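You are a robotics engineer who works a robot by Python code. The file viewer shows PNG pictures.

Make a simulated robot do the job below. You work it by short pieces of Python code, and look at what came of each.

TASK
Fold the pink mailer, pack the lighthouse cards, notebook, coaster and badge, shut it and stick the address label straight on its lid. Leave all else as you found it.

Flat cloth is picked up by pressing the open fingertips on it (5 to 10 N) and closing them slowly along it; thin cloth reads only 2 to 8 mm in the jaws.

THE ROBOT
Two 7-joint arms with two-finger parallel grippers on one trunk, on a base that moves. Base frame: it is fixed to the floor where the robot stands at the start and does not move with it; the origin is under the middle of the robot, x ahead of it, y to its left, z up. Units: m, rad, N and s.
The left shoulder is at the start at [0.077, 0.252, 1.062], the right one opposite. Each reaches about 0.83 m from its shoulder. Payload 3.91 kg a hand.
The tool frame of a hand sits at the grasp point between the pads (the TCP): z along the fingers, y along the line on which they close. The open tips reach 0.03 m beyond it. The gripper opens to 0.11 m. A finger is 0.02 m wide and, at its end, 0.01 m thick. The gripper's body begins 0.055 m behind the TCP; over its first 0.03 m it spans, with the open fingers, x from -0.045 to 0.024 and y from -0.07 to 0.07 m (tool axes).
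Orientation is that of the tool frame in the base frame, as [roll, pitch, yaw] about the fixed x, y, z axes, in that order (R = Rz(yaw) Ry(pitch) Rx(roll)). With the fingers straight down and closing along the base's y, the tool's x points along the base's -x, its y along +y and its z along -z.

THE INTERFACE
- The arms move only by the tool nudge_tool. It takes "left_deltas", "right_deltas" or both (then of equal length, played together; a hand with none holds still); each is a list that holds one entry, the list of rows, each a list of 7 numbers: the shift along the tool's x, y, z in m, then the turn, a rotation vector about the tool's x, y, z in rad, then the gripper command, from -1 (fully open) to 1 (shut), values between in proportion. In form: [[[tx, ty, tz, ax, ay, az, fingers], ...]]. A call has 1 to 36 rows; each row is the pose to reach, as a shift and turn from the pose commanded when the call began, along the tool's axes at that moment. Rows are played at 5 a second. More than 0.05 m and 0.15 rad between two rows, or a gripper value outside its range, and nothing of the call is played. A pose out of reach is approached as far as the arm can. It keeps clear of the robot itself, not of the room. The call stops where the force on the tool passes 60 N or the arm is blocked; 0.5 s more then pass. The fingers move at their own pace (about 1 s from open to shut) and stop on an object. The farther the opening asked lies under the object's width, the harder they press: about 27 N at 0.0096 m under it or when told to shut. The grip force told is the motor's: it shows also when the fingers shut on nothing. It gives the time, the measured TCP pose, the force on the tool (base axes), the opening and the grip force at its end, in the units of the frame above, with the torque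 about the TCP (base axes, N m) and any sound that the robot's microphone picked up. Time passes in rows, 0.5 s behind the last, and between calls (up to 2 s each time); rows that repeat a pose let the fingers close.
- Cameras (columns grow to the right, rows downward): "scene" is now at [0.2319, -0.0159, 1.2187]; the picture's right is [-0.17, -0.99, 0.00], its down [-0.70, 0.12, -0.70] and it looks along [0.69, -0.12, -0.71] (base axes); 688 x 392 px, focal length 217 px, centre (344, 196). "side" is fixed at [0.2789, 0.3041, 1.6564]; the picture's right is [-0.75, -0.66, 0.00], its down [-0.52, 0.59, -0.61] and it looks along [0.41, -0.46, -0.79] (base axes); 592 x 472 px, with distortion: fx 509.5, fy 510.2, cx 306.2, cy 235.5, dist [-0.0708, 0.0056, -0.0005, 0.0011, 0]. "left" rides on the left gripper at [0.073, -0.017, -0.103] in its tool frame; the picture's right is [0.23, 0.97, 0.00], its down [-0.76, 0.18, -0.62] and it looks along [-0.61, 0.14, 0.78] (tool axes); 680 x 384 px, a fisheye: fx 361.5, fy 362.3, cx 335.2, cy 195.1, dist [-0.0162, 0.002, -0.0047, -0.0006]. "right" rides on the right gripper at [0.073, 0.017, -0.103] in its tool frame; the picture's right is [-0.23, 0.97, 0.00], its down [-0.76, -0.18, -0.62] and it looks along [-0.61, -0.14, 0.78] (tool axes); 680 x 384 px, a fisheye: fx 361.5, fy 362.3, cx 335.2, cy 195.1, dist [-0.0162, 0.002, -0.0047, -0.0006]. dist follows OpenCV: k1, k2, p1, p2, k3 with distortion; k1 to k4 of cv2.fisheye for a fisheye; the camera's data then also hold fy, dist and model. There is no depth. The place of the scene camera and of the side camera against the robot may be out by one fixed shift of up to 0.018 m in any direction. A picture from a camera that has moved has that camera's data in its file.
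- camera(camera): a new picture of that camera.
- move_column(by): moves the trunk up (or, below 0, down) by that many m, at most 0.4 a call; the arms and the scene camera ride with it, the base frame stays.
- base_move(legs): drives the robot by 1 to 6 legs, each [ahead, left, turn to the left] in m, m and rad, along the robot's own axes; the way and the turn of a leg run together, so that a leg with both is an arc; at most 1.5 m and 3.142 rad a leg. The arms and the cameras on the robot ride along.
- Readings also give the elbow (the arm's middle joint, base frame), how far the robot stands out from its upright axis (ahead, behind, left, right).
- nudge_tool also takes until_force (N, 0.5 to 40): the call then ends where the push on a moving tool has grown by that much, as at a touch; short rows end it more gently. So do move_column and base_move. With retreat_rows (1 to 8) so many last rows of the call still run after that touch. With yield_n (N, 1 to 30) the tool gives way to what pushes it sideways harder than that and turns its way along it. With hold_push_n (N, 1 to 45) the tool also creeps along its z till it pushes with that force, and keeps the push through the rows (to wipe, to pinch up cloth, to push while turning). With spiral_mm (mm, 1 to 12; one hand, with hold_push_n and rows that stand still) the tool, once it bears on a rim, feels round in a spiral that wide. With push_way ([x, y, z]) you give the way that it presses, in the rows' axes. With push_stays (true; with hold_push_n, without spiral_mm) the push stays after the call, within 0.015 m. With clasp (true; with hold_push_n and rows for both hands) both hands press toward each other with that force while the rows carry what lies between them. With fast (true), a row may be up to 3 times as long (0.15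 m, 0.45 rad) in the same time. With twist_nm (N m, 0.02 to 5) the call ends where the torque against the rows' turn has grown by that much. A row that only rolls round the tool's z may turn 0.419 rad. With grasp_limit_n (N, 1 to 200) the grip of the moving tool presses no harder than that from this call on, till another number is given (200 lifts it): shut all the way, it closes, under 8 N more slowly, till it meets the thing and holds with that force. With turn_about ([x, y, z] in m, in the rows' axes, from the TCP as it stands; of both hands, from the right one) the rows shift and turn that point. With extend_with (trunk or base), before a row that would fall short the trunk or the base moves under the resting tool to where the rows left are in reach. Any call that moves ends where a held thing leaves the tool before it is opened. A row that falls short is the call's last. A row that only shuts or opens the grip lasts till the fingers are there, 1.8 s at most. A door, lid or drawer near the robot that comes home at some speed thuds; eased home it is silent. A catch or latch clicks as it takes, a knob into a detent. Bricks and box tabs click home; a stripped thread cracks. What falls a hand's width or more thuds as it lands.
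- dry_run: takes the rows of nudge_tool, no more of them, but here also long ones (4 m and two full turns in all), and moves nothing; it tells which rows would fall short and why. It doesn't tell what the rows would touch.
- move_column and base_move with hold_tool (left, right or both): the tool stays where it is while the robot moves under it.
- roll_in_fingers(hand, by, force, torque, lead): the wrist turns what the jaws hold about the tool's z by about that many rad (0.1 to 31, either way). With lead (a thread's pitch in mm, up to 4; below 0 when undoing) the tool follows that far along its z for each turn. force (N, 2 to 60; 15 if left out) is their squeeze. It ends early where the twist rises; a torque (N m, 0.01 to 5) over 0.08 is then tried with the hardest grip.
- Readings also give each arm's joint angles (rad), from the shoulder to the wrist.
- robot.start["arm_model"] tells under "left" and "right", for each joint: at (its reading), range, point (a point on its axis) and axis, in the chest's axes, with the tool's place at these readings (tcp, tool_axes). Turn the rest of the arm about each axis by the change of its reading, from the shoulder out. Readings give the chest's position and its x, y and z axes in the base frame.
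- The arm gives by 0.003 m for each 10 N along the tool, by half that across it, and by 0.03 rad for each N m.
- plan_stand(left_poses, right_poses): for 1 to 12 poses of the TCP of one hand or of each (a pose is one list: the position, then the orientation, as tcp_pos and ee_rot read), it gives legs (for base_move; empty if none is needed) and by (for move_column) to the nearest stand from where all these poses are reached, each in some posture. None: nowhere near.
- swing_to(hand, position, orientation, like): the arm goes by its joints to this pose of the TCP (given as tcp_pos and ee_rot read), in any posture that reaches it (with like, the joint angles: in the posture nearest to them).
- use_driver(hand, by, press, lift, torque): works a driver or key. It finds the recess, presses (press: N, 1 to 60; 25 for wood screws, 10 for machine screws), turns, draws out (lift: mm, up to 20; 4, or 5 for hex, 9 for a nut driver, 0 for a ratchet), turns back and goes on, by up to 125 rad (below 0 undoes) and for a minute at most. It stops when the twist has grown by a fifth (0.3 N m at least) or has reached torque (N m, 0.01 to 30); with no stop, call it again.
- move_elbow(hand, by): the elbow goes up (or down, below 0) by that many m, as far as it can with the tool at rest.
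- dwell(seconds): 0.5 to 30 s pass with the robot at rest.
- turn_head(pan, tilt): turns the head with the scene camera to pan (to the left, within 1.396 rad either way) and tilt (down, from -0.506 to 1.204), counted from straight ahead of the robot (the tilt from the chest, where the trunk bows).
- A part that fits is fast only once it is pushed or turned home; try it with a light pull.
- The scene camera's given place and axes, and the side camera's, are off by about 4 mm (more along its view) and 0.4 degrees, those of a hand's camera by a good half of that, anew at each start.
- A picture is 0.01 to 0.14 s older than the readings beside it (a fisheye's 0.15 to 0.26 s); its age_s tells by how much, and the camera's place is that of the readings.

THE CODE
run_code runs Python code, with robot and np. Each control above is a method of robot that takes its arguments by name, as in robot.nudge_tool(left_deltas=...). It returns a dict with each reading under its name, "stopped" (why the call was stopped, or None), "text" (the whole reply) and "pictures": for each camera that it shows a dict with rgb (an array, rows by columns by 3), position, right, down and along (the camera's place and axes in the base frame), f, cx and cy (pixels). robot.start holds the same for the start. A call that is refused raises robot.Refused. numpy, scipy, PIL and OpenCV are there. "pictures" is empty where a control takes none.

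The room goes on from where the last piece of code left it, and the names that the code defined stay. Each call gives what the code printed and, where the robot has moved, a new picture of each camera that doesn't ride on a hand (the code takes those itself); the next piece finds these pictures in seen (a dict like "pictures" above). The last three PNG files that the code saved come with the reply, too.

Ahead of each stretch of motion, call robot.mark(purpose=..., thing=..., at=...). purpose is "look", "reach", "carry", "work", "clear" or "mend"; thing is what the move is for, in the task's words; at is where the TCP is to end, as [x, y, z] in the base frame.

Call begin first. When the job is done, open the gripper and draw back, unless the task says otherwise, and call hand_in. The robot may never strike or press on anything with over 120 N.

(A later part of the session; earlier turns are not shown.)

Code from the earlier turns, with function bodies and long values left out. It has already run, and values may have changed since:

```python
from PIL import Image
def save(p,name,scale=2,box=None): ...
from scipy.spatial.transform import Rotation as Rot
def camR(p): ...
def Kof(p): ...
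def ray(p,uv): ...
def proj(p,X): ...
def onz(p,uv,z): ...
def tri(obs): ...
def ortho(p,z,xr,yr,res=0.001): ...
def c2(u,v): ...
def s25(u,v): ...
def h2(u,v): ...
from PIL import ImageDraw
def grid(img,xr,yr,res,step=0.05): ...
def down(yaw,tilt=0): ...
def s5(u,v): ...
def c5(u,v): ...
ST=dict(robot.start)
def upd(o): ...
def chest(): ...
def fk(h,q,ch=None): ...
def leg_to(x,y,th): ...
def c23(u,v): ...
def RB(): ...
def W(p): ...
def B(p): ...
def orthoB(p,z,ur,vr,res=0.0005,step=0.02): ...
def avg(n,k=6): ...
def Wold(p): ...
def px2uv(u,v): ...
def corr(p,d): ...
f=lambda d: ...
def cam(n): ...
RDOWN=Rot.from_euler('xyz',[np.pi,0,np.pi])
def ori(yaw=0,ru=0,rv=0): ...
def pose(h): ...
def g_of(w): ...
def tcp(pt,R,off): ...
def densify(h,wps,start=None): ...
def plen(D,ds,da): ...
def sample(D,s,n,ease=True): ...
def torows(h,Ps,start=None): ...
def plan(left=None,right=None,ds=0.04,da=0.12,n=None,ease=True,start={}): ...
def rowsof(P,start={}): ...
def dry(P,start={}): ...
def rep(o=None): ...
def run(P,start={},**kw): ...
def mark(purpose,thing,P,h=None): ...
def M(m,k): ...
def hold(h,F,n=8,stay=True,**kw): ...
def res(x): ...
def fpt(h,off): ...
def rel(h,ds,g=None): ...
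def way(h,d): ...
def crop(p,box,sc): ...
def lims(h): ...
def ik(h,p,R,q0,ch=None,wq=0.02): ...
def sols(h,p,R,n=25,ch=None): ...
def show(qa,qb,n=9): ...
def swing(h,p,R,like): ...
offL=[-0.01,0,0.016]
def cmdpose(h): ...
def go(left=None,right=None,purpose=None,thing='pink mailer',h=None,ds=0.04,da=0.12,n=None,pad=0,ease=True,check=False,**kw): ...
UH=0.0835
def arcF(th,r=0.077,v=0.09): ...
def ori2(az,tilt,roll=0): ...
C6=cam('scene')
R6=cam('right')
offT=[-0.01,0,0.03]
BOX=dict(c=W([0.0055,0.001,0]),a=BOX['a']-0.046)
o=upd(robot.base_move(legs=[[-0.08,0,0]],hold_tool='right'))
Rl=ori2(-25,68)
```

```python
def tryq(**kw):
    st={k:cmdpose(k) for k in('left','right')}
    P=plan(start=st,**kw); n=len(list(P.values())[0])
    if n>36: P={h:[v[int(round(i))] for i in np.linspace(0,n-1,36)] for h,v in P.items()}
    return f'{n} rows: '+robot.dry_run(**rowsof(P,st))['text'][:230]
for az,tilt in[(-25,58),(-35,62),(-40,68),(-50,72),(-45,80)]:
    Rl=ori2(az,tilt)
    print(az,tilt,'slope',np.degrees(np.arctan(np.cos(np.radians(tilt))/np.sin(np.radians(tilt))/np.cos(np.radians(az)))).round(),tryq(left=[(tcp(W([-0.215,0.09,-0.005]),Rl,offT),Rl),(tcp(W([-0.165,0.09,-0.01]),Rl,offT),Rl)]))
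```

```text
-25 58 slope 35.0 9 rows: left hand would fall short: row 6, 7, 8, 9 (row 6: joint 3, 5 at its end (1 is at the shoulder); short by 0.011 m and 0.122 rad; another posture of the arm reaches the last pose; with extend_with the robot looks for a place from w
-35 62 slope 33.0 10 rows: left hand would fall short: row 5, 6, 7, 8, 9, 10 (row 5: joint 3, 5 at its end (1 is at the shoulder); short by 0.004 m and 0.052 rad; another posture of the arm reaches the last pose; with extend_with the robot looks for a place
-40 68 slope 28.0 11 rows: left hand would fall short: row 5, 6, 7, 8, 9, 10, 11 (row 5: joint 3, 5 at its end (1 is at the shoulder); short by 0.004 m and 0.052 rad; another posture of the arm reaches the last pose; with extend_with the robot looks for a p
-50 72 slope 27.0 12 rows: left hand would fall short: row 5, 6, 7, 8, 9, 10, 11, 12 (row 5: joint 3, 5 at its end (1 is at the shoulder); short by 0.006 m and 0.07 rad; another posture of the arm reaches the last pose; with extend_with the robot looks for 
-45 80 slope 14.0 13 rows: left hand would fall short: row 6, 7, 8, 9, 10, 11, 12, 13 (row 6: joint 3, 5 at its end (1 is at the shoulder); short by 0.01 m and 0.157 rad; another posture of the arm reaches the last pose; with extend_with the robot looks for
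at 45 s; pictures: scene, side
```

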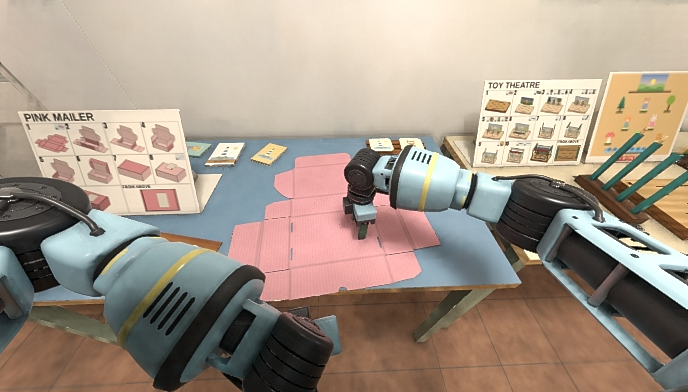

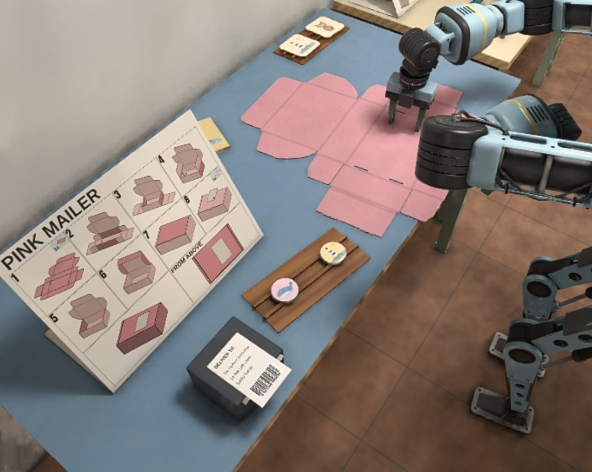

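```python
def show(h,qa,qb,n=9):
    for t in np.linspace(0,1,n):
        p,R,pts=fk(h,qa+(qb-qa)*t); print(round(t,2),'tip',B(p+R[:,2]*0.03).round(2),'z',RB().inv().apply(R[:,2]).round(2),'cam',B(p+R@[0.073,0,-0.103]).round(2),'elbow',B(pts[3]).round(2),'wrist',B(pts[5]).round(2))
qn=np.array(ST['left_joint angles']); print(B(ST['chest position']))
for roll in(0,180):
    Rl=ori2(-30,70,roll); pt=tcp(W([-0.21,0.09,0.03]),Rl,[0,0,0.03])
    q,e,a=ik('left',pt,Rl,np.array([1.0,0.4,-1.2,2.2,0.0,-1.0,2.2 if roll==0 else -1.0]),None,0.003); print(roll,q.round(2),e,a)
    show('left',qn,q)
```

```text
[-0.5152  0.0348  0.3716]
0 [ 0.91  0.78 -1.68  2.37 -0.76 -1.14  1.41] 3.46354166827154e-07 2.386462364232102e-06
0.0 tip [-0.23  0.08  0.03] z [ 0.34  0.02 -0.94] cam [-0.35  0.07  0.13] elbow [-0.17  0.34  0.33] wrist [-0.31  0.08  0.24]
0.12 tip [-0.33  0.05  0.01] z [-0.09 -0.18 -0.98] cam [-0.39  0.04  0.15] elbow [-0.18  0.36  0.29] wrist [-0.31  0.09  0.22]
0.25 tip [-0.41  0.    0.03] z [-0.43 -0.42 -0.79] cam [-0.39  0.02  0.18] elbow [-0.2   0.38  0.25] wrist [-0.32  0.1   0.21]
0.38 tip [-0.45 -0.04  0.09] z [-0.57 -0.67 -0.47] cam [-0.36  0.01  0.2 ] elbow [-0.22  0.4   0.22] wrist [-0.32  0.11  0.19]
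0.5 tip [-0.43 -0.07  0.14] z [-0.46 -0.88 -0.13] cam [-0.31  0.02  0.19] elbow [-0.25  0.42  0.19] wrist [-0.33  0.13  0.17]
0.62 tip [-0.37 -0.08  0.17] z [-0.14 -0.99  0.09] cam [-0.28  0.04  0.15] elbow [-0.28  0.44  0.17] wrist [-0.34  0.14  0.15]
0.75 tip [-0.29 -0.05  0.16] z [ 0.27 -0.96  0.11] cam [-0.27  0.09  0.1 ] elbow [-0.31  0.46  0.15] wrist [-0.35  0.16  0.14]
0.88 tip [-0.23  0.    0.11] z [ 0.63 -0.78 -0.06] cam [-0.3   0.13  0.05] elbow [-0.35  0.48  0.14] wrist [-0.37  0.18  0.12]
1.0 tip [-0.21  0.09  0.03] z [ 0.81 -0.47 -0.34] cam [-0.34  0.16  0.01] elbow [-0.38  0.5   0.14] wrist [-0.39  0.19  0.11]
180 [ 0.9   0.78 -1.66  2.37 -0.76 -1.13 -1.74] 3.4185218936283954e-07 2.367824160964538e-06
0.0 tip [-0.23  0.08  0.03] z [ 0.34  0.02 -0.94] cam [-0.35  0.07  0.13] elbow [-0.17  0.34  0.33] wrist [-0.31  0.08  0.24]
0.12 tip [-0.33  0.05  0.01] z [-0.09 -0.18 -0.98] cam [-0.39  0.07  0.14] elbow [-0.18  0.36  0.29] wrist [-0.31  0.09  0.22]
0.25 tip [-0.41  0.    0.03] z [-0.44 -0.43 -0.79] cam [-0.42  0.06  0.17] elbow [-0.2   0.38  0.25] wrist [-0.32  0.1   0.21]
0.38 tip [-0.45 -0.04  0.09] z [-0.57 -0.68 -0.47] cam [-0.42  0.06  0.2 ] elbow [-0.22  0.4   0.22] wrist [-0.32  0.11  0.19]
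0.5 tip [-0.43 -0.07  0.14] z [-0.46 -0.88 -0.13] cam [-0.4   0.06  0.22] elbow [-0.25  0.42  0.19] wrist [-0.33  0.13  0.17]
0.62 tip [-0.37 -0.08  0.17] z [-0.14 -0.99  0.09] cam [-0.37  0.06  0.23] elbow [-0.28  0.44  0.17] wrist [-0.34  0.14  0.15]
0.75 tip [-0.29 -0.05  0.16] z [ 0.27 -0.96  0.11] cam [-0.34  0.08  0.22] elbow [-0.31  0.46  0.15] wrist [-0.35  0.16  0.14]
0.88 tip [-0.23  0.    0.11] z [ 0.63 -0.78 -0.06] cam [-0.31  0.11  0.19] elbow [-0.35  0.48  0.14] wrist [-0.37  0.18  0.12]
1.0 tip [-0.21  0.09  0.03] z [ 0.81 -0.47 -0.34] cam [-0.3   0.14  0.14] elbow [-0.38  0.5   0.13] wrist [-0.39  0.19  0.11]
at 45 s; pictures: none, as the robot has not moved
```

```python
qL=q.copy(); 
robot.mark(purpose='mend',thing='pink mailer',at=list(map(float,pt)))
try:
    swing('left',pt,Rl,qL)
except robot.Refused as e:
    print('refused',e)
    qm=qn+(qL-qn)*0.5; qm[4]=-1.9; qm[5]=-0.05
    show('left',qn,qm,5); show('left',qm,qL,5)
```

```text
l tcp [-0.2347  0.1042  0.0409] tip [-0.2102  0.0902  0.0307] F [ 0.  -0.3  0.7] T [-0.02  0.    0.02] w 0.0 q [ 0.9   0.78 -1.67  2.38 -0.77 -1.14 -1.74]
r tcp [ 0.0129 -0.0748  0.0294] tip [ 0.013  -0.0748 -0.0006] F [-1.3 -0.2 17.1] T [-0.07  0.29 -0.05] w 0.0596 q [ 1.65  0.37 -1.47  1.31  1.27 -1.47 -0.66]
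at 50 s; pictures: scene, side
```

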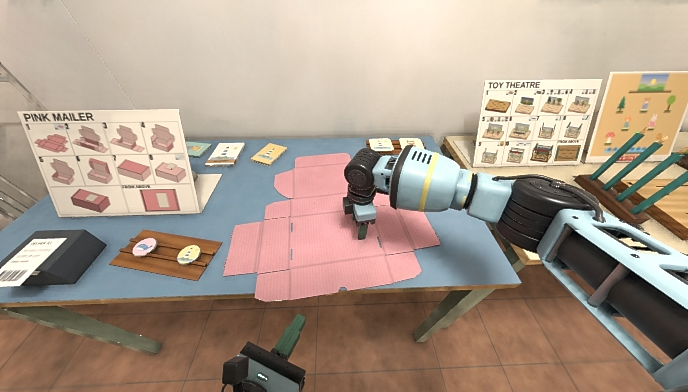

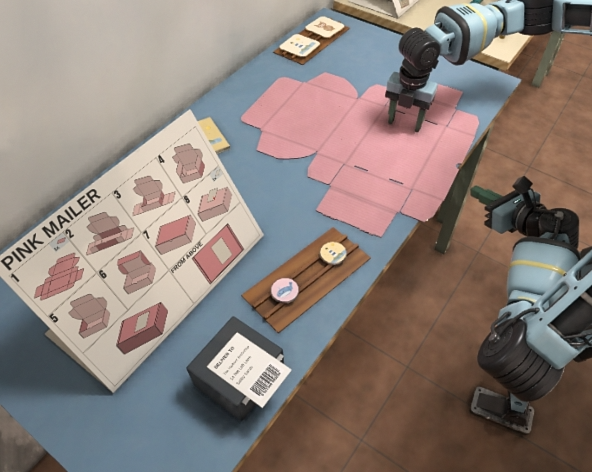

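```python
L7=cam('left'); C7=cam('scene'); save(L7,'l.png')
orthoB(C7,0,(-0.22,0.12),(-0.32,0.36),0.0005,0.02).save('a.png')
```

```text
at 50 s; pictures: l.png, a.png
```

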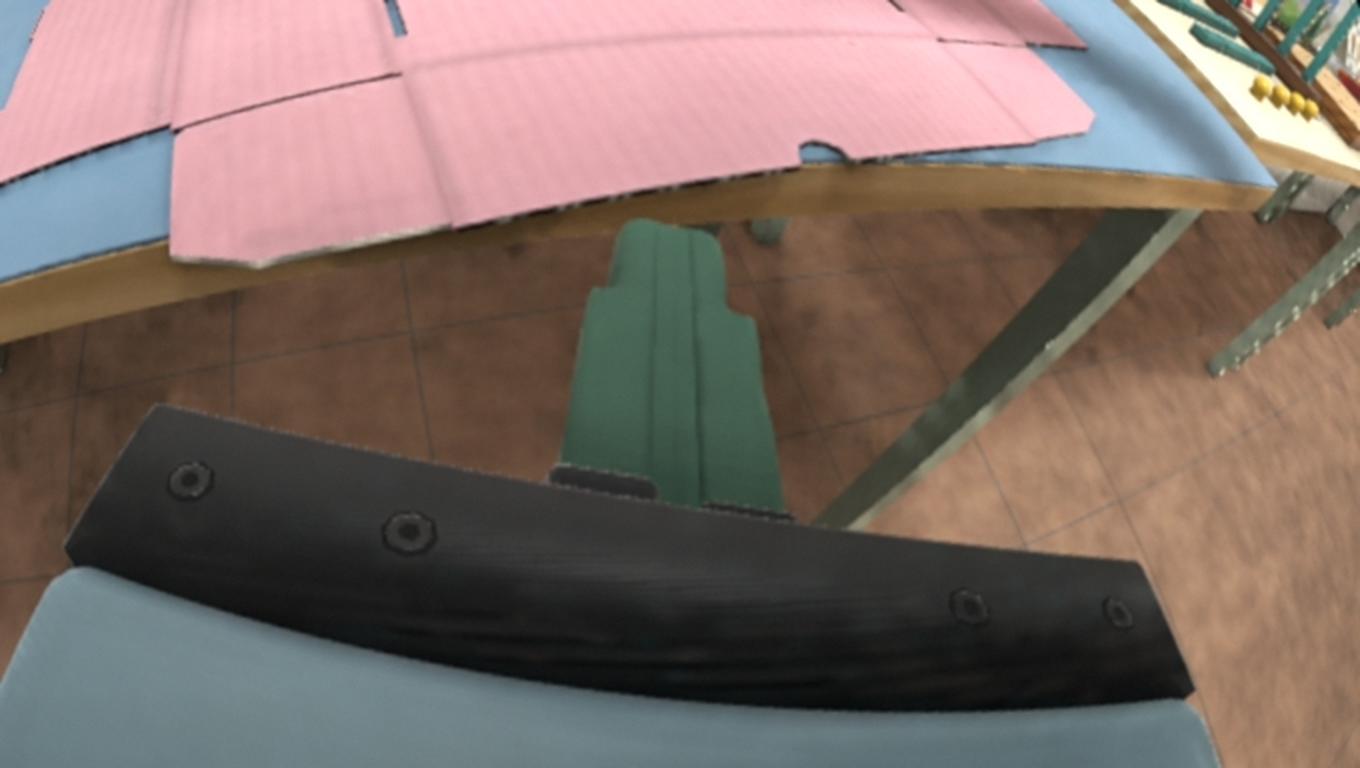

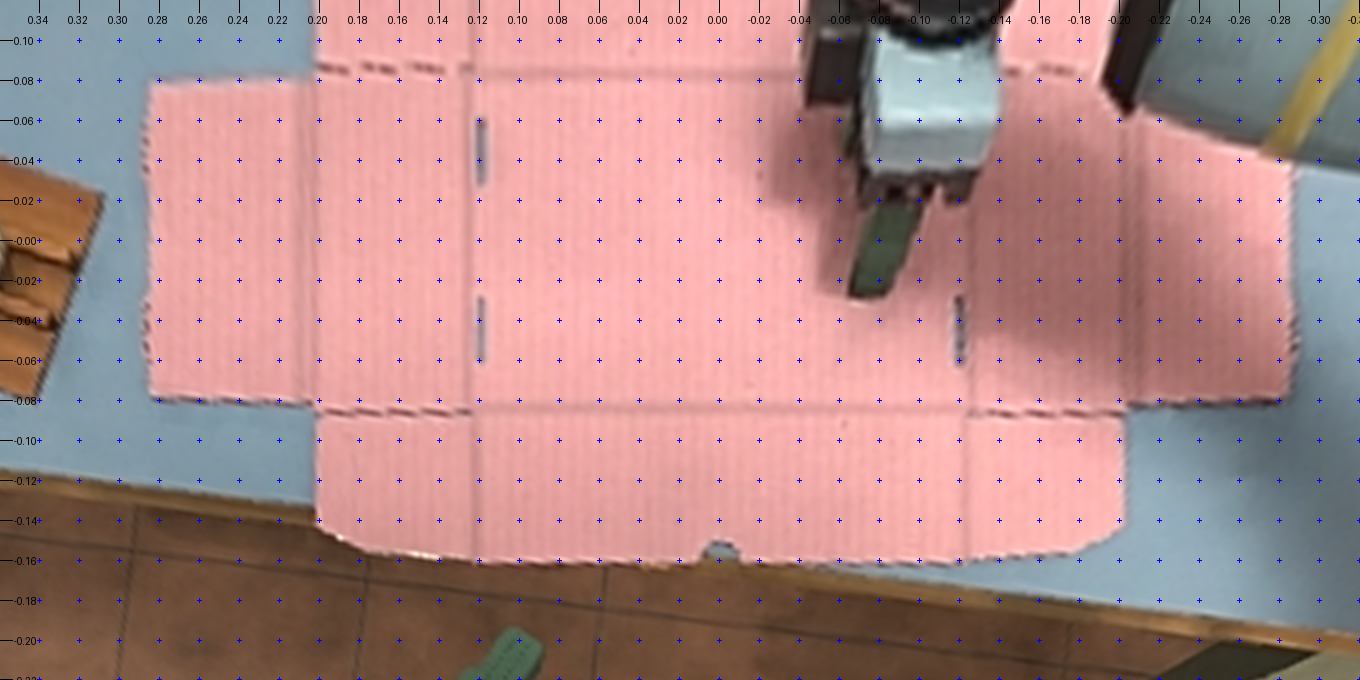

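```python
robot.mark(purpose='work',thing='pink mailer',at=list(map(float,pose('right')[0])))
o=hold('right',32,4)
Rl=ori2(-22,82,180); offT=[0.01,0,0.03]
wp=[(tcp(W([-0.175,0.10,-0.004]),Rl,offT),Rl),(tcp(W([-0.166,0.10,-0.010]),Rl,offT),Rl),(tcp(W([-0.1545,0.10,-0.010]),Rl,offT),Rl)]
t=tryq(left=wp+[(tcp(arcF(a,0.062,0.1),Rl,offT),Rl) for a in(30,60,90,110)]); print(t)
if 'every row' in t:
    o=go(left=wp,ds=0.02,purpose='reach',pad=1); print(fpt('left',offT))
    save(cam('left'),'l.png')
```

```text
> right joints allow a turn about the tool's z of: [4.363, -2.269]
l tcp [-0.2352  0.1041  0.0412] tip [-0.2107  0.09    0.0311] F [ 0.1  0.1 -0.1] T [0.04 0.04 0.02] w 0.0 q [ 0.91  0.78 -1.67  2.38 -0.77 -1.14 -1.73]
r tcp [ 0.0129 -0.0748  0.0293] tip [ 0.013  -0.0748 -0.0007] F [-4.2 -2.9 33.3] T [-0.17  0.43 -0.03] w 0.0596 q [ 1.65  0.37 -1.47  1.31  1.27 -1.47 -0.67]
6 rows: every row is in reach
  > left joints allow a turn about the tool's z of: [2.094, -6.283]
l tcp [-0.1825  0.1122 -0.0152] tip [-0.155   0.101  -0.0194] F [ 1.4 -0.1  0. ] T [0.02 0.01 0.  ] w 0.0 q [ 0.83  0.68 -1.6   2.01 -1.13 -1.09 -1.39]
r tcp [ 0.013  -0.0748  0.0293] tip [ 0.013  -0.0747 -0.0007] F [-5.1 -3.5 32.9] T [-0.15  0.49 -0.04] w 0.0596 q [ 1.65  0.37 -1.47  1.31  1.27 -1.47 -0.67]
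[-0.1537  0.1005 -0.0095]
at 53 s; pictures: scene, side, l.png
```

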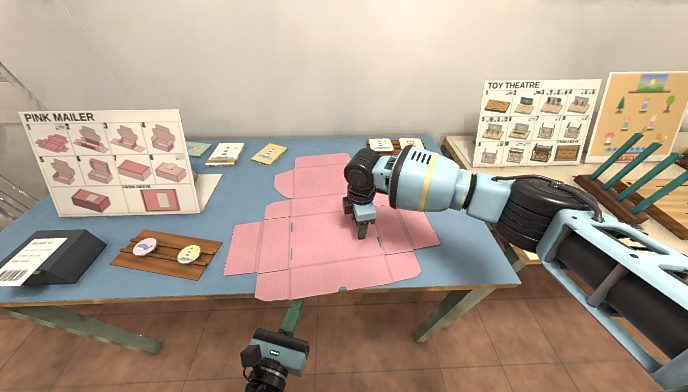

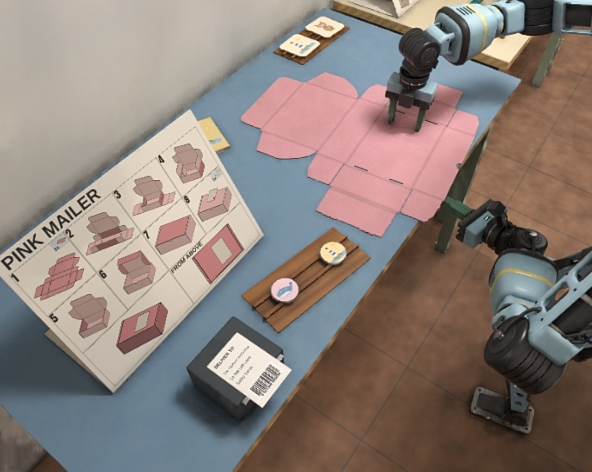

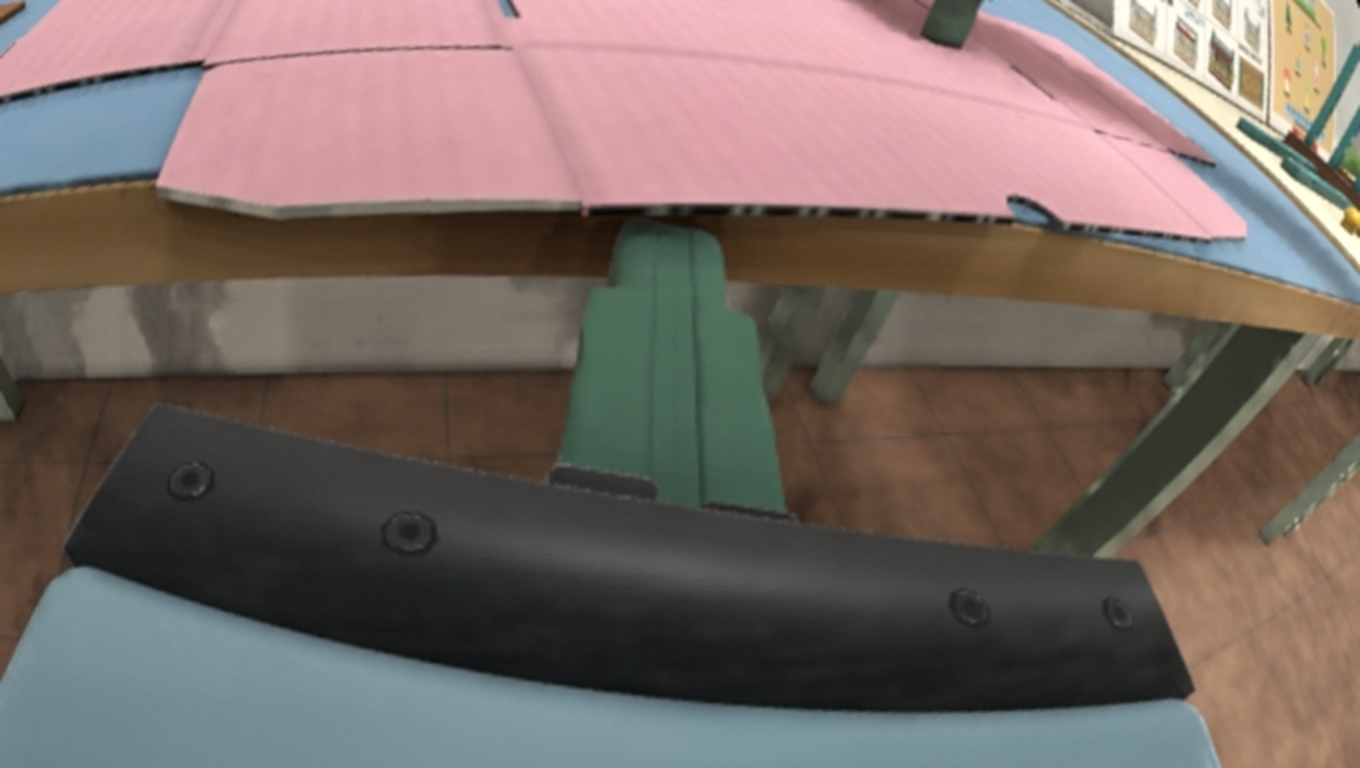

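```python
o=go(left=[(tcp(W([-0.1535,0.10,0.0]),Rl,offT),Rl),(tcp(W([-0.150,0.10,0.014]),Rl,offT),Rl)],n=4,pad=3,purpose='work')
print(fpt('left',offT),RB().inv().apply(ST['left_mean force']))
save(cam('left'),'l.png')
```

```text
> left joints allow a turn about the tool's z of: [2.094, -6.283]
l tcp [-0.1801  0.1124  0.0057] tip [-0.1526  0.1012  0.0014] F [-2.  -1.  -3.8] T [ 0.07  0.12 -0.07] w 0.0 q [ 0.86  0.7  -1.61  2.08 -1.07 -1.11 -1.44]
r tcp [ 0.0131 -0.0748  0.0293] tip [ 0.0131 -0.0747 -0.0007] F [-5.  -1.9 31.7] T [-0.16  0.49 -0.12] w 0.0596 q [ 1.64  0.37 -1.47  1.31  1.27 -1.47 -0.67]
[-0.1513  0.1007  0.0113] [-2.091  -0.9091 -3.87  ]
at 54 s; pictures: scene, side, l.png
```

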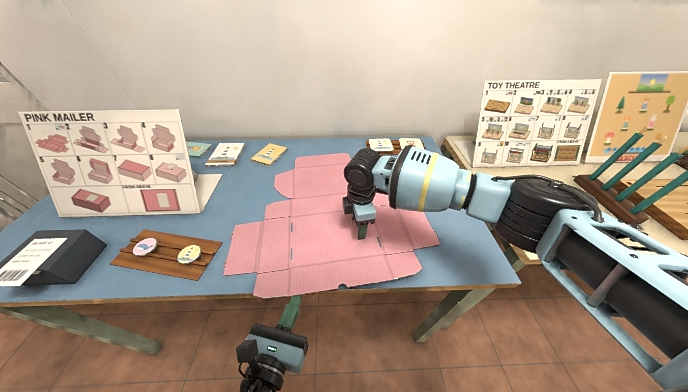

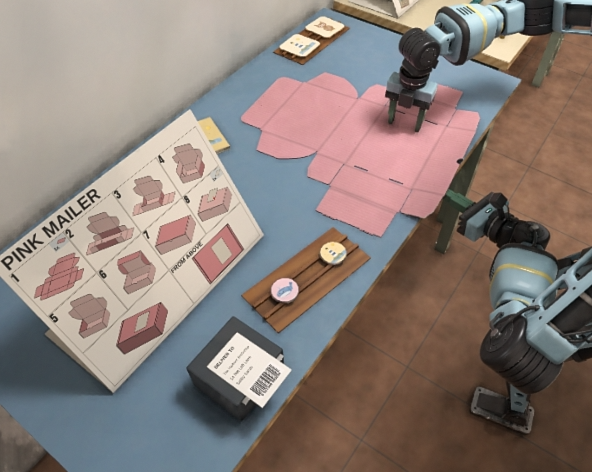

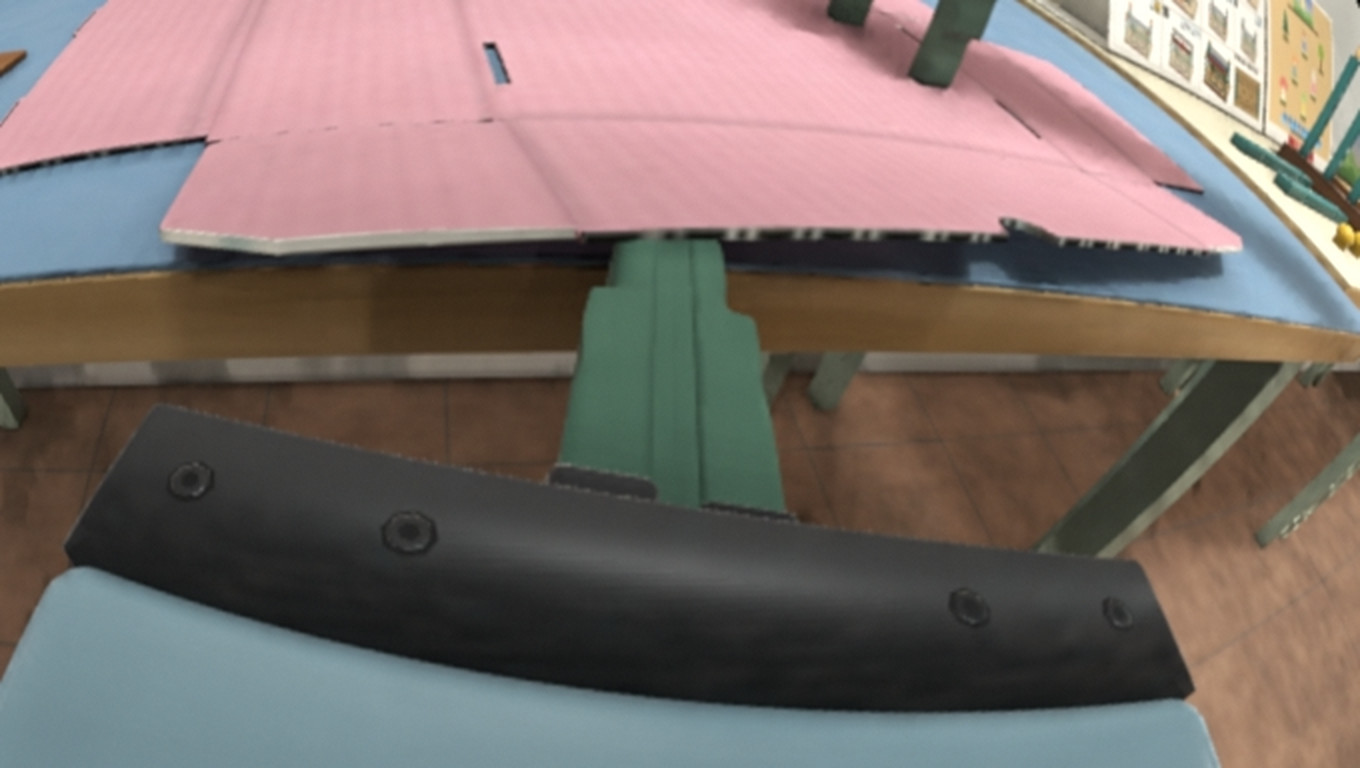

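```python
o=go(left=[(tcp(W([-0.149,0.10,0.023]),Rl,offT),Rl)]+[(tcp(arcF(a,0.068,0.1),Rl,offT),Rl) for a in(30,40,50)],ds=0.012,pad=3,purpose='work')
print(fpt('left',offT),RB().inv().apply(ST['left_mean force']))
save(cam('left'),'l.png')
```

```text
> left joints allow a turn about the tool's z of: [2.094, -5.934]
l tcp [-0.1568  0.1119  0.0457] tip [-0.1292  0.1008  0.0414] F [-1.3  0.1 -6.9] T [-0.    0.17  0.02] w 0.0 q [ 0.92  0.71 -1.55  2.17 -0.94 -1.1  -1.54]
r tcp [ 0.0133 -0.0747  0.0293] tip [ 0.0133 -0.0746 -0.0007] F [-4.2 -3.  31.4] T [-0.16  0.47 -0.13] w 0.0596 q [ 1.64  0.37 -1.47  1.31  1.27 -1.47 -0.67]
[-0.1279  0.1003  0.0513] [-0.9695  0.8626 -5.69  ]
at 56 s; pictures: scene, side, l.png
```

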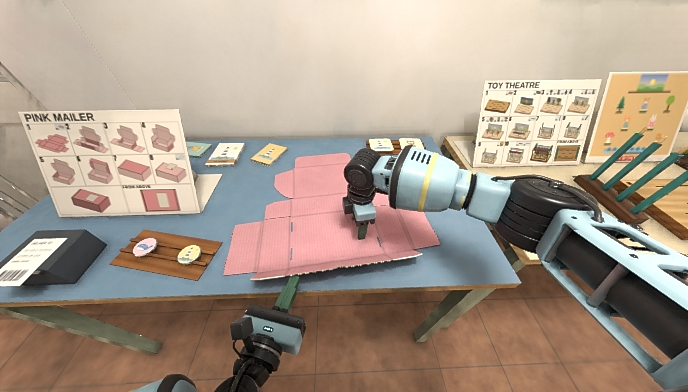

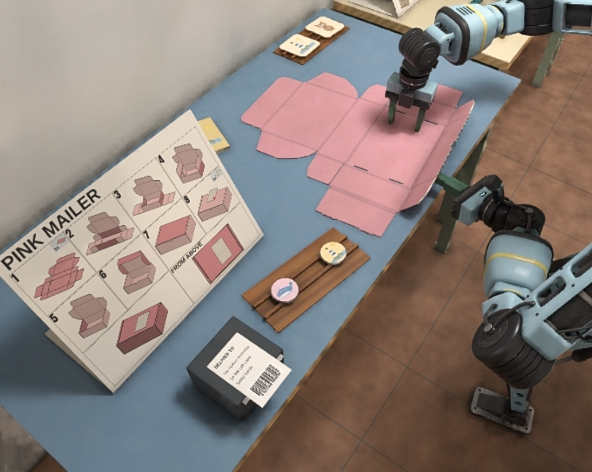

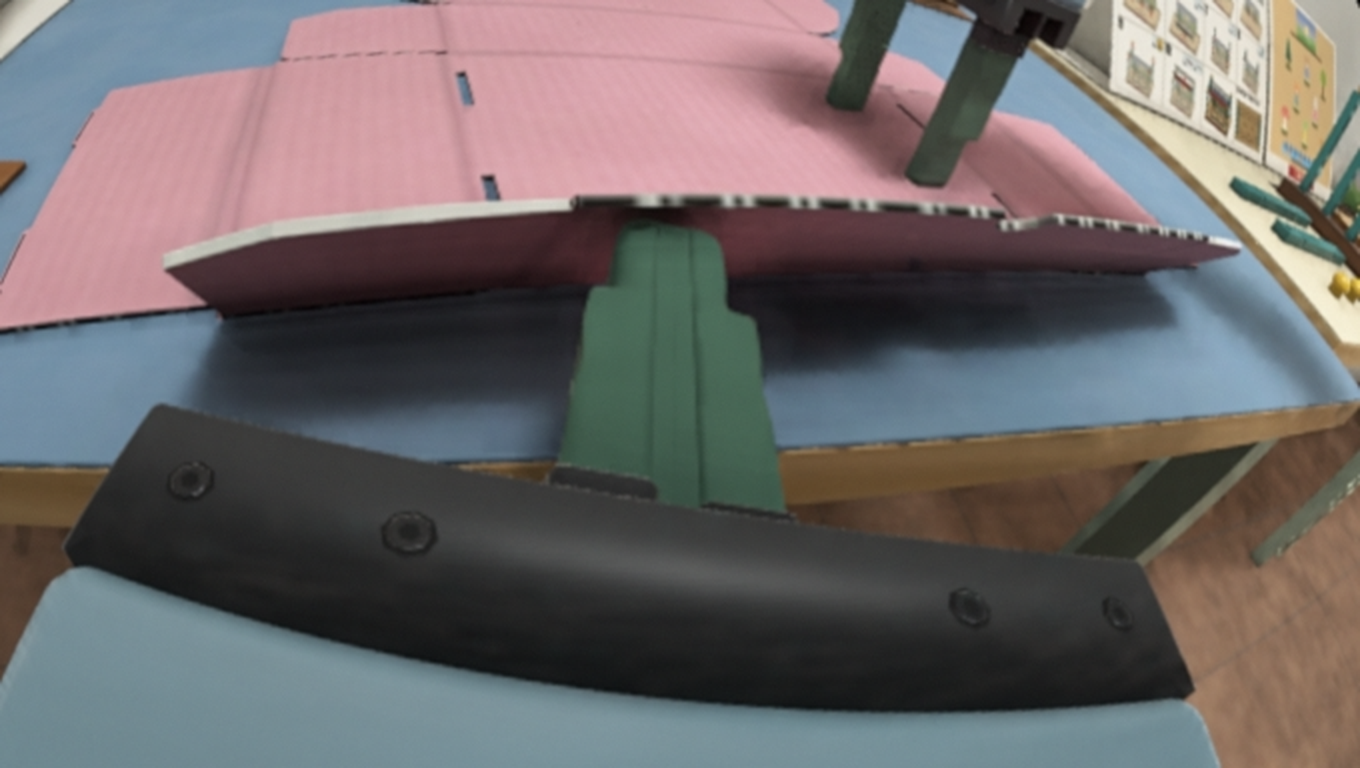

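```python
wp=[(tcp(arcF(a,0.068,0.1),Rl,offT),Rl) for a in(60,70,80)]+[(tcp(W([-0.0835+0.055*np.tan(np.radians(16))-0.0055,0.1,0.052]),Rl,[-0.01,0,0.03]),Rl)]
o=go(left=wp,ds=0.015,pad=2,purpose='work')
print(fpt('left',[-0.01,0,0.03]),RB().inv().apply(ST['left_mean force']))
S8=cam('side'); C8=cam('scene'); L8=cam('left')
o=go(left=[(pose('left')[0]+RB().apply([-0.032,0,0]),Rl)],n=3,pad=1,purpose='clear')
S9=cam('side'); C9=cam('scene'); L9=cam('left'); R9=cam('right')
save(L9,'l.png'); save(R9,'r.png')
Image.fromarray(np.hstack([crop(S8,(370,70,490,230),6),crop(S9,(370,70,490,230),6)])).save('a.png')
```

```text
> left joints allow a turn about the tool's z of: [2.094, -4.887]
l tcp [-0.101   0.1115  0.0619] tip [-0.0735  0.1005  0.0574] F [-5.   3.6 -7. ] T [0.07 0.25 0.05] w 0.0 q [ 1.03  0.7  -1.5   2.11 -0.78 -1.03 -1.56]
r tcp [ 0.0129 -0.0747  0.0298] tip [ 0.013  -0.0745 -0.0002] F [-0.4 -2.7 31. ] T [-0.1   0.51 -0.47] w 0.0596 q [ 1.65  0.37 -1.46  1.3   1.27 -1.46 -0.66]
[-0.0749  0.1011  0.0475] [-5.4047  3.5085 -7.2   ]
  > left joints allow a turn about the tool's z of: [2.094, -5.411]
l tcp [-0.1323  0.1109  0.0637] tip [-0.1048  0.0996  0.0599] F [-1.2  0.5 -1.2] T [ 0.    0.06 -0.02] w 0.0 q [ 0.97  0.71 -1.52  2.17 -0.87 -1.07 -1.56]
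r tcp [ 0.0129 -0.0746  0.0295] tip [ 0.013  -0.0745 -0.0005] F [-1.2 -1.7 31.7] T [-0.14  0.5  -0.44] w 0.0596 q [ 1.65  0.37 -1.46  1.3   1.27 -1.46 -0.66]
at 58 s; pictures: scene, side, l.png, r.png, a.png
```

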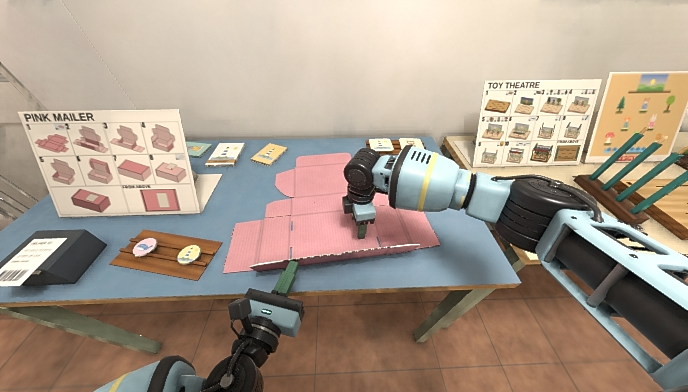

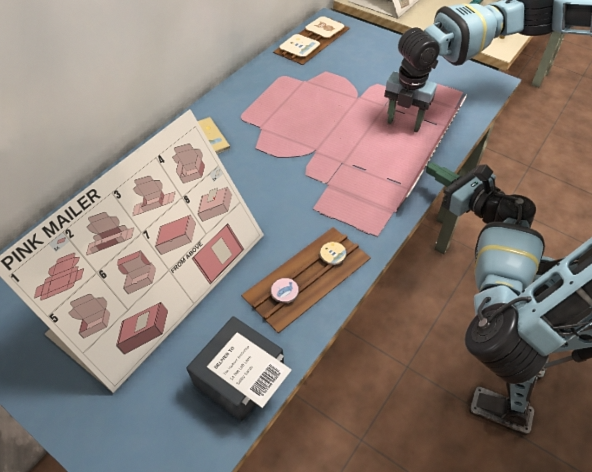

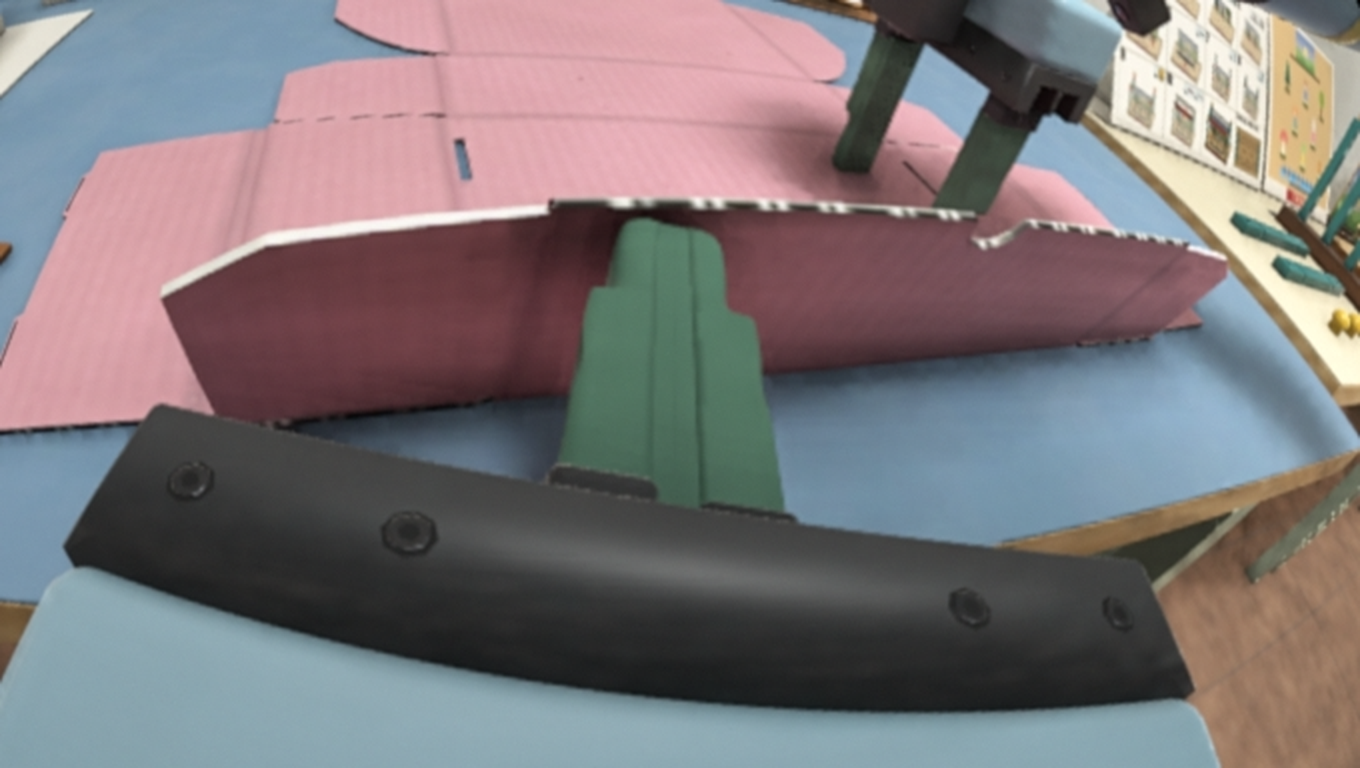

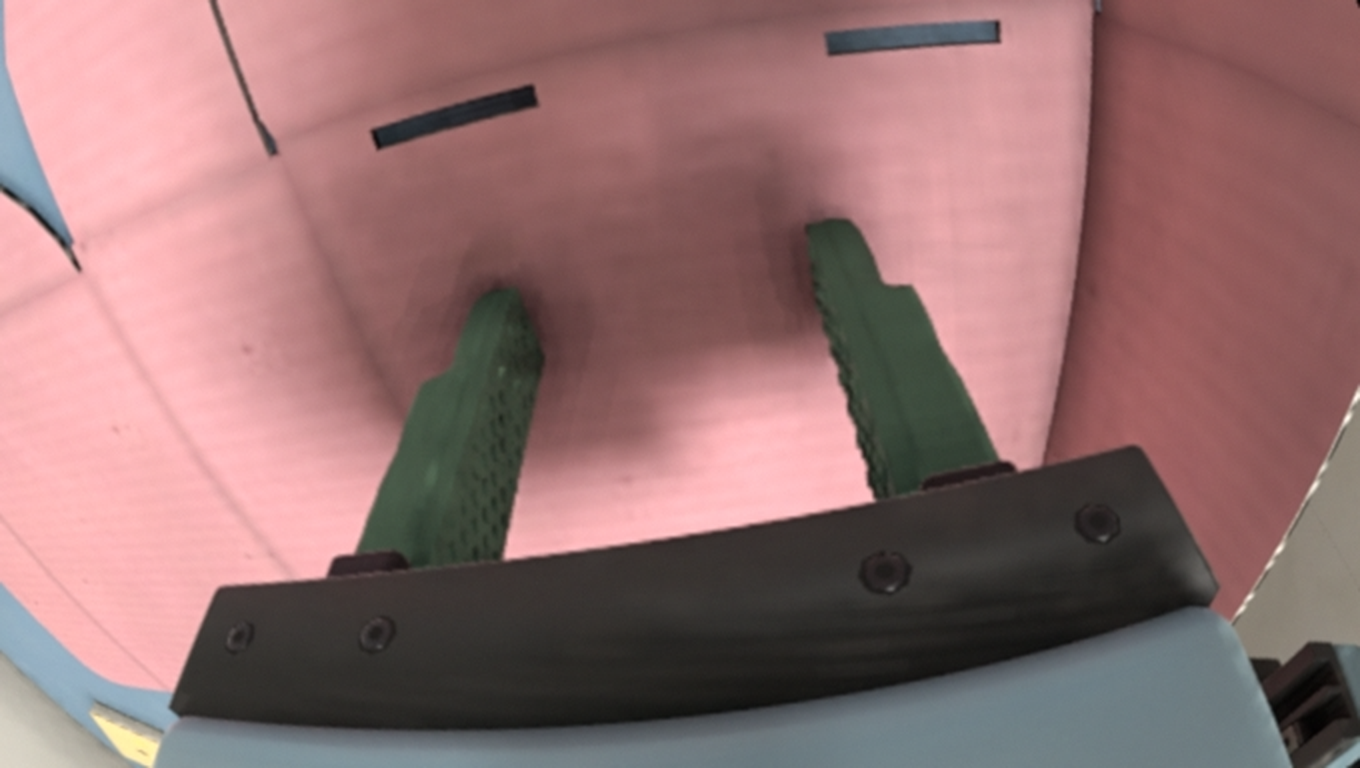

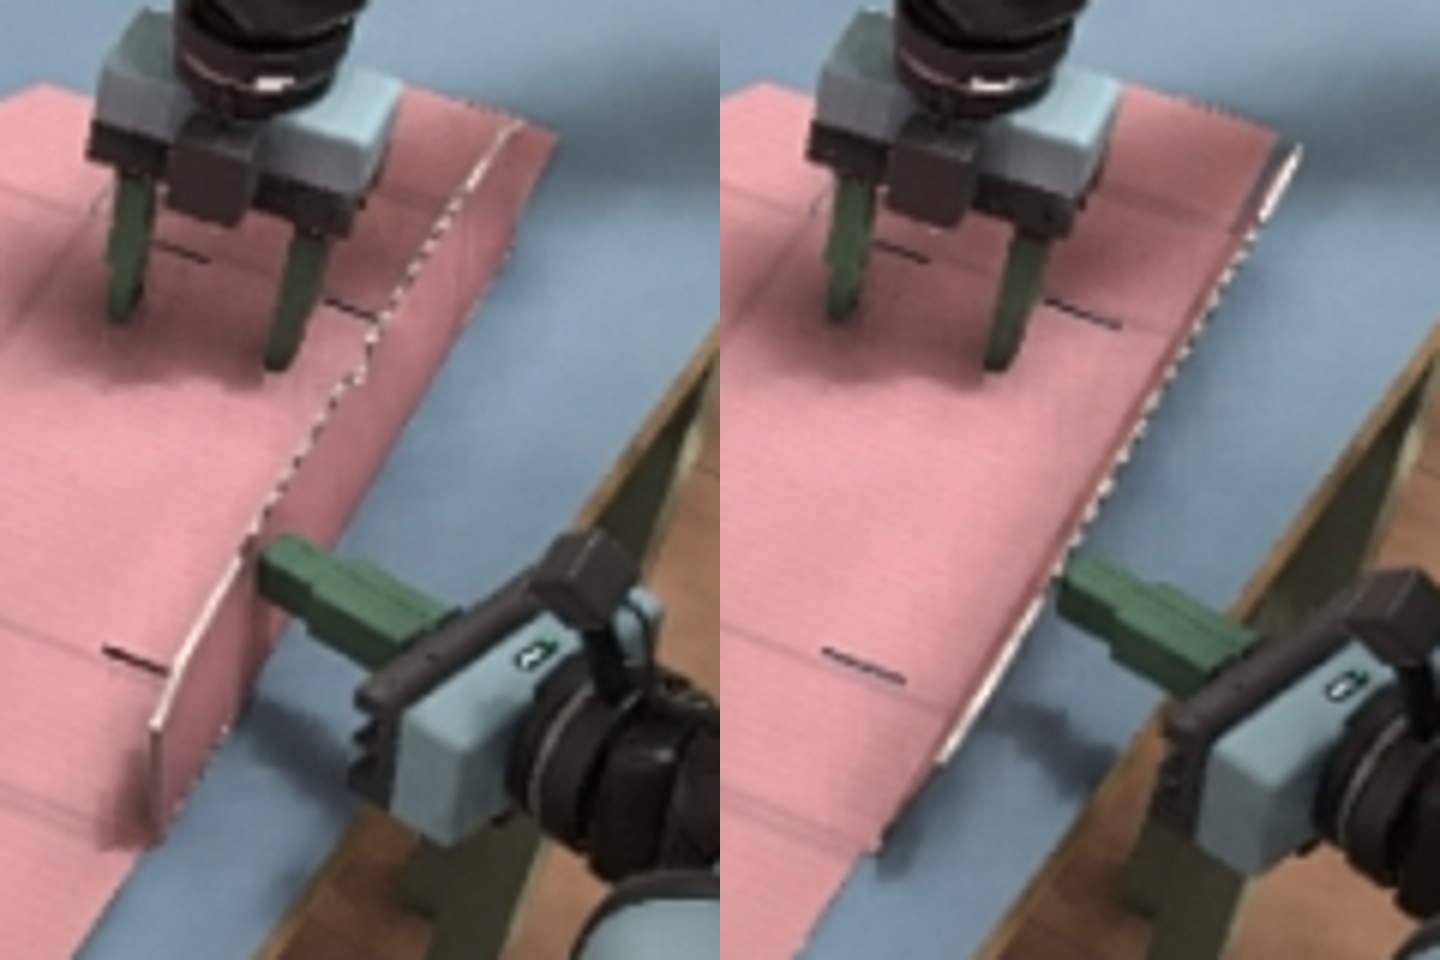

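```python
ANG=dict(F=76,Bk=0,lid=0,tuck=0,dL=0,dR=0,eFL=0,eFR=0,eBL=0,eBR=0,oL=0,oR=0,sL=0,sR=0,iL=0,iR=0)
HW=0.0772; VH=0.1262; VE=0.1228; LID=0.1635
def Tm(t,axis=None,deg=0):
    T=np.eye(4); T[:3,3]=t
    if axis is not None: T[:3,:3]=Rot.from_rotvec(np.array(axis,float)*np.radians(deg)).as_matrix()
    return T
def frames(A):
    T={'base':np.eye(4)}
    T['F']=Tm([-UH,0,0],[0,1,0],A['F']); T['Bk']=Tm([UH,0,0],[0,-1,0],A['Bk'])
    T['lid']=T['Bk']@Tm([HW,0,0],[0,-1,0],A['lid']); T['tuck']=T['lid']@Tm([LID,0,0],[0,-1,0],A['tuck'])
    for s,n in((1,'L'),(-1,'R')):
        T['eF'+n]=T['F']@Tm([0,s*VE,0],[s,0,0],A['eF'+n]); T['eB'+n]=T['Bk']@Tm([0,s*VE,0],[s,0,0],A['eB'+n])
        T['d'+n]=T['lid']@Tm([0,s*0.1145,0],[s,0,0],A['d'+n])
        T['o'+n]=Tm([0,s*VH,0],[s,0,0],A['o'+n]); T['s'+n]=T['o'+n]@Tm([0,s*0.0765,0],[s,0,0],A['s'+n]); T['i'+n]=T['s'+n]@Tm([0,s*0.0065,0],[s,0,0],A['i'+n])
    return T
POLY={'base':[(-UH,-VH),(-UH,VH),(UH,VH),(UH,-VH)],'F':[(0,-VE),(-HW,-VE),(-HW,-.01),(-HW+.01,0),(-HW,.01),(-HW,VE),(0,VE)],'Bk':[(0,-VE),(HW,-VE),(HW,VE),(0,VE)],
 'lid':[(0,-.1145),(LID,-.1145),(LID,.1145),(0,.1145)],'tuck':[(0,-.11),(.058,-.11),(.068,-.105),(.072,-.095),(.072,.095),(.068,.105),(.058,.11),(0,.11)]}
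for s,n in((1,'L'),(-1,'R')):
    ear=[(.003,0),(.003,.079),(.059,.079),(.0715,.055),(.075,0)]
    POLY['eF'+n]=[(-a,s*b) for a,b in ear]; POLY['eB'+n]=[(a,s*b) for a,b in ear]
    POLY['d'+n]=[(a,s*b) for a,b in[(.002,0),(.008,.018),(.022,.036),(.045,.054),(.071,.068),(.134,.068),(.156,0)]]
    POLY['o'+n]=[(-.0845,0),(-.0845,s*.0765),(.0845,s*.0765),(.0845,0)]; POLY['s'+n]=[(-.081,0),(-.081,s*.0065),(.081,s*.0065),(.081,0)]
    POLY['i'+n]=[(a,s*b) for a,b in[(-.081,0),(-.078,.0755),(-.06,.0755),(-.059,.0785),(-.029,.0785),(-.028,.0755),(.028,.0755),(.029,.0785),(.059,.0785),(.06,.0755),(.078,.0755),(.081,0)]]
def pp(name,a,b,c=0,A=None): return (frames(A or ANG)[name]@np.array([a,b,c,1.]))[:3]
def overlay(p,name,scale=2,box=None,A=None,col=(0,255,255),only=None):
    A=A or ANG; T=frames(A); im=Image.fromarray(p['rgb']); box=box or (0,0,im.width,im.height); im=im.crop(box)
    im=im.resize((int(im.width*scale),int(im.height*scale)),Image.LANCZOS); d=ImageDraw.Draw(im)
    for k,pl in POLY.items():
        if only and k not in only: continue
        Q=np.array([[a,b,0,1] for a,b in pl+pl[:1]])@T[k].T
        Q=np.vstack([np.linspace(Q[i],Q[i+1],8) for i in range(len(Q)-1)])[:,:3]
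        uv=(proj(p,W(Q))+0.5-box[:2])*scale-0.5
        for a,b in zip(uv[:-1],uv[1:]):
            if np.abs(a).max()<5000 and np.abs(b).max()<5000: d.line([tuple(a),tuple(b)],fill=col)
    if name: im.save(name)
    return im
o=upd(robot.dwell(seconds=0.5)); print(RB().inv().apply(ST['left_mean force']))
S9=cam('side'); L9=cam('left')
a=overlay(S8,None,5,(350,70,490,240),dict(ANG,F=104)); b=overlay(S9,None,5,(350,70,490,240))
Image.fromarray(np.hstack([a,b])).save('a.png'); overlay(L9,'l.png')
```

```text
[-1.204  -0.0993 -0.55  ]
at 59 s; pictures: scene, side, a.png, l.png
```

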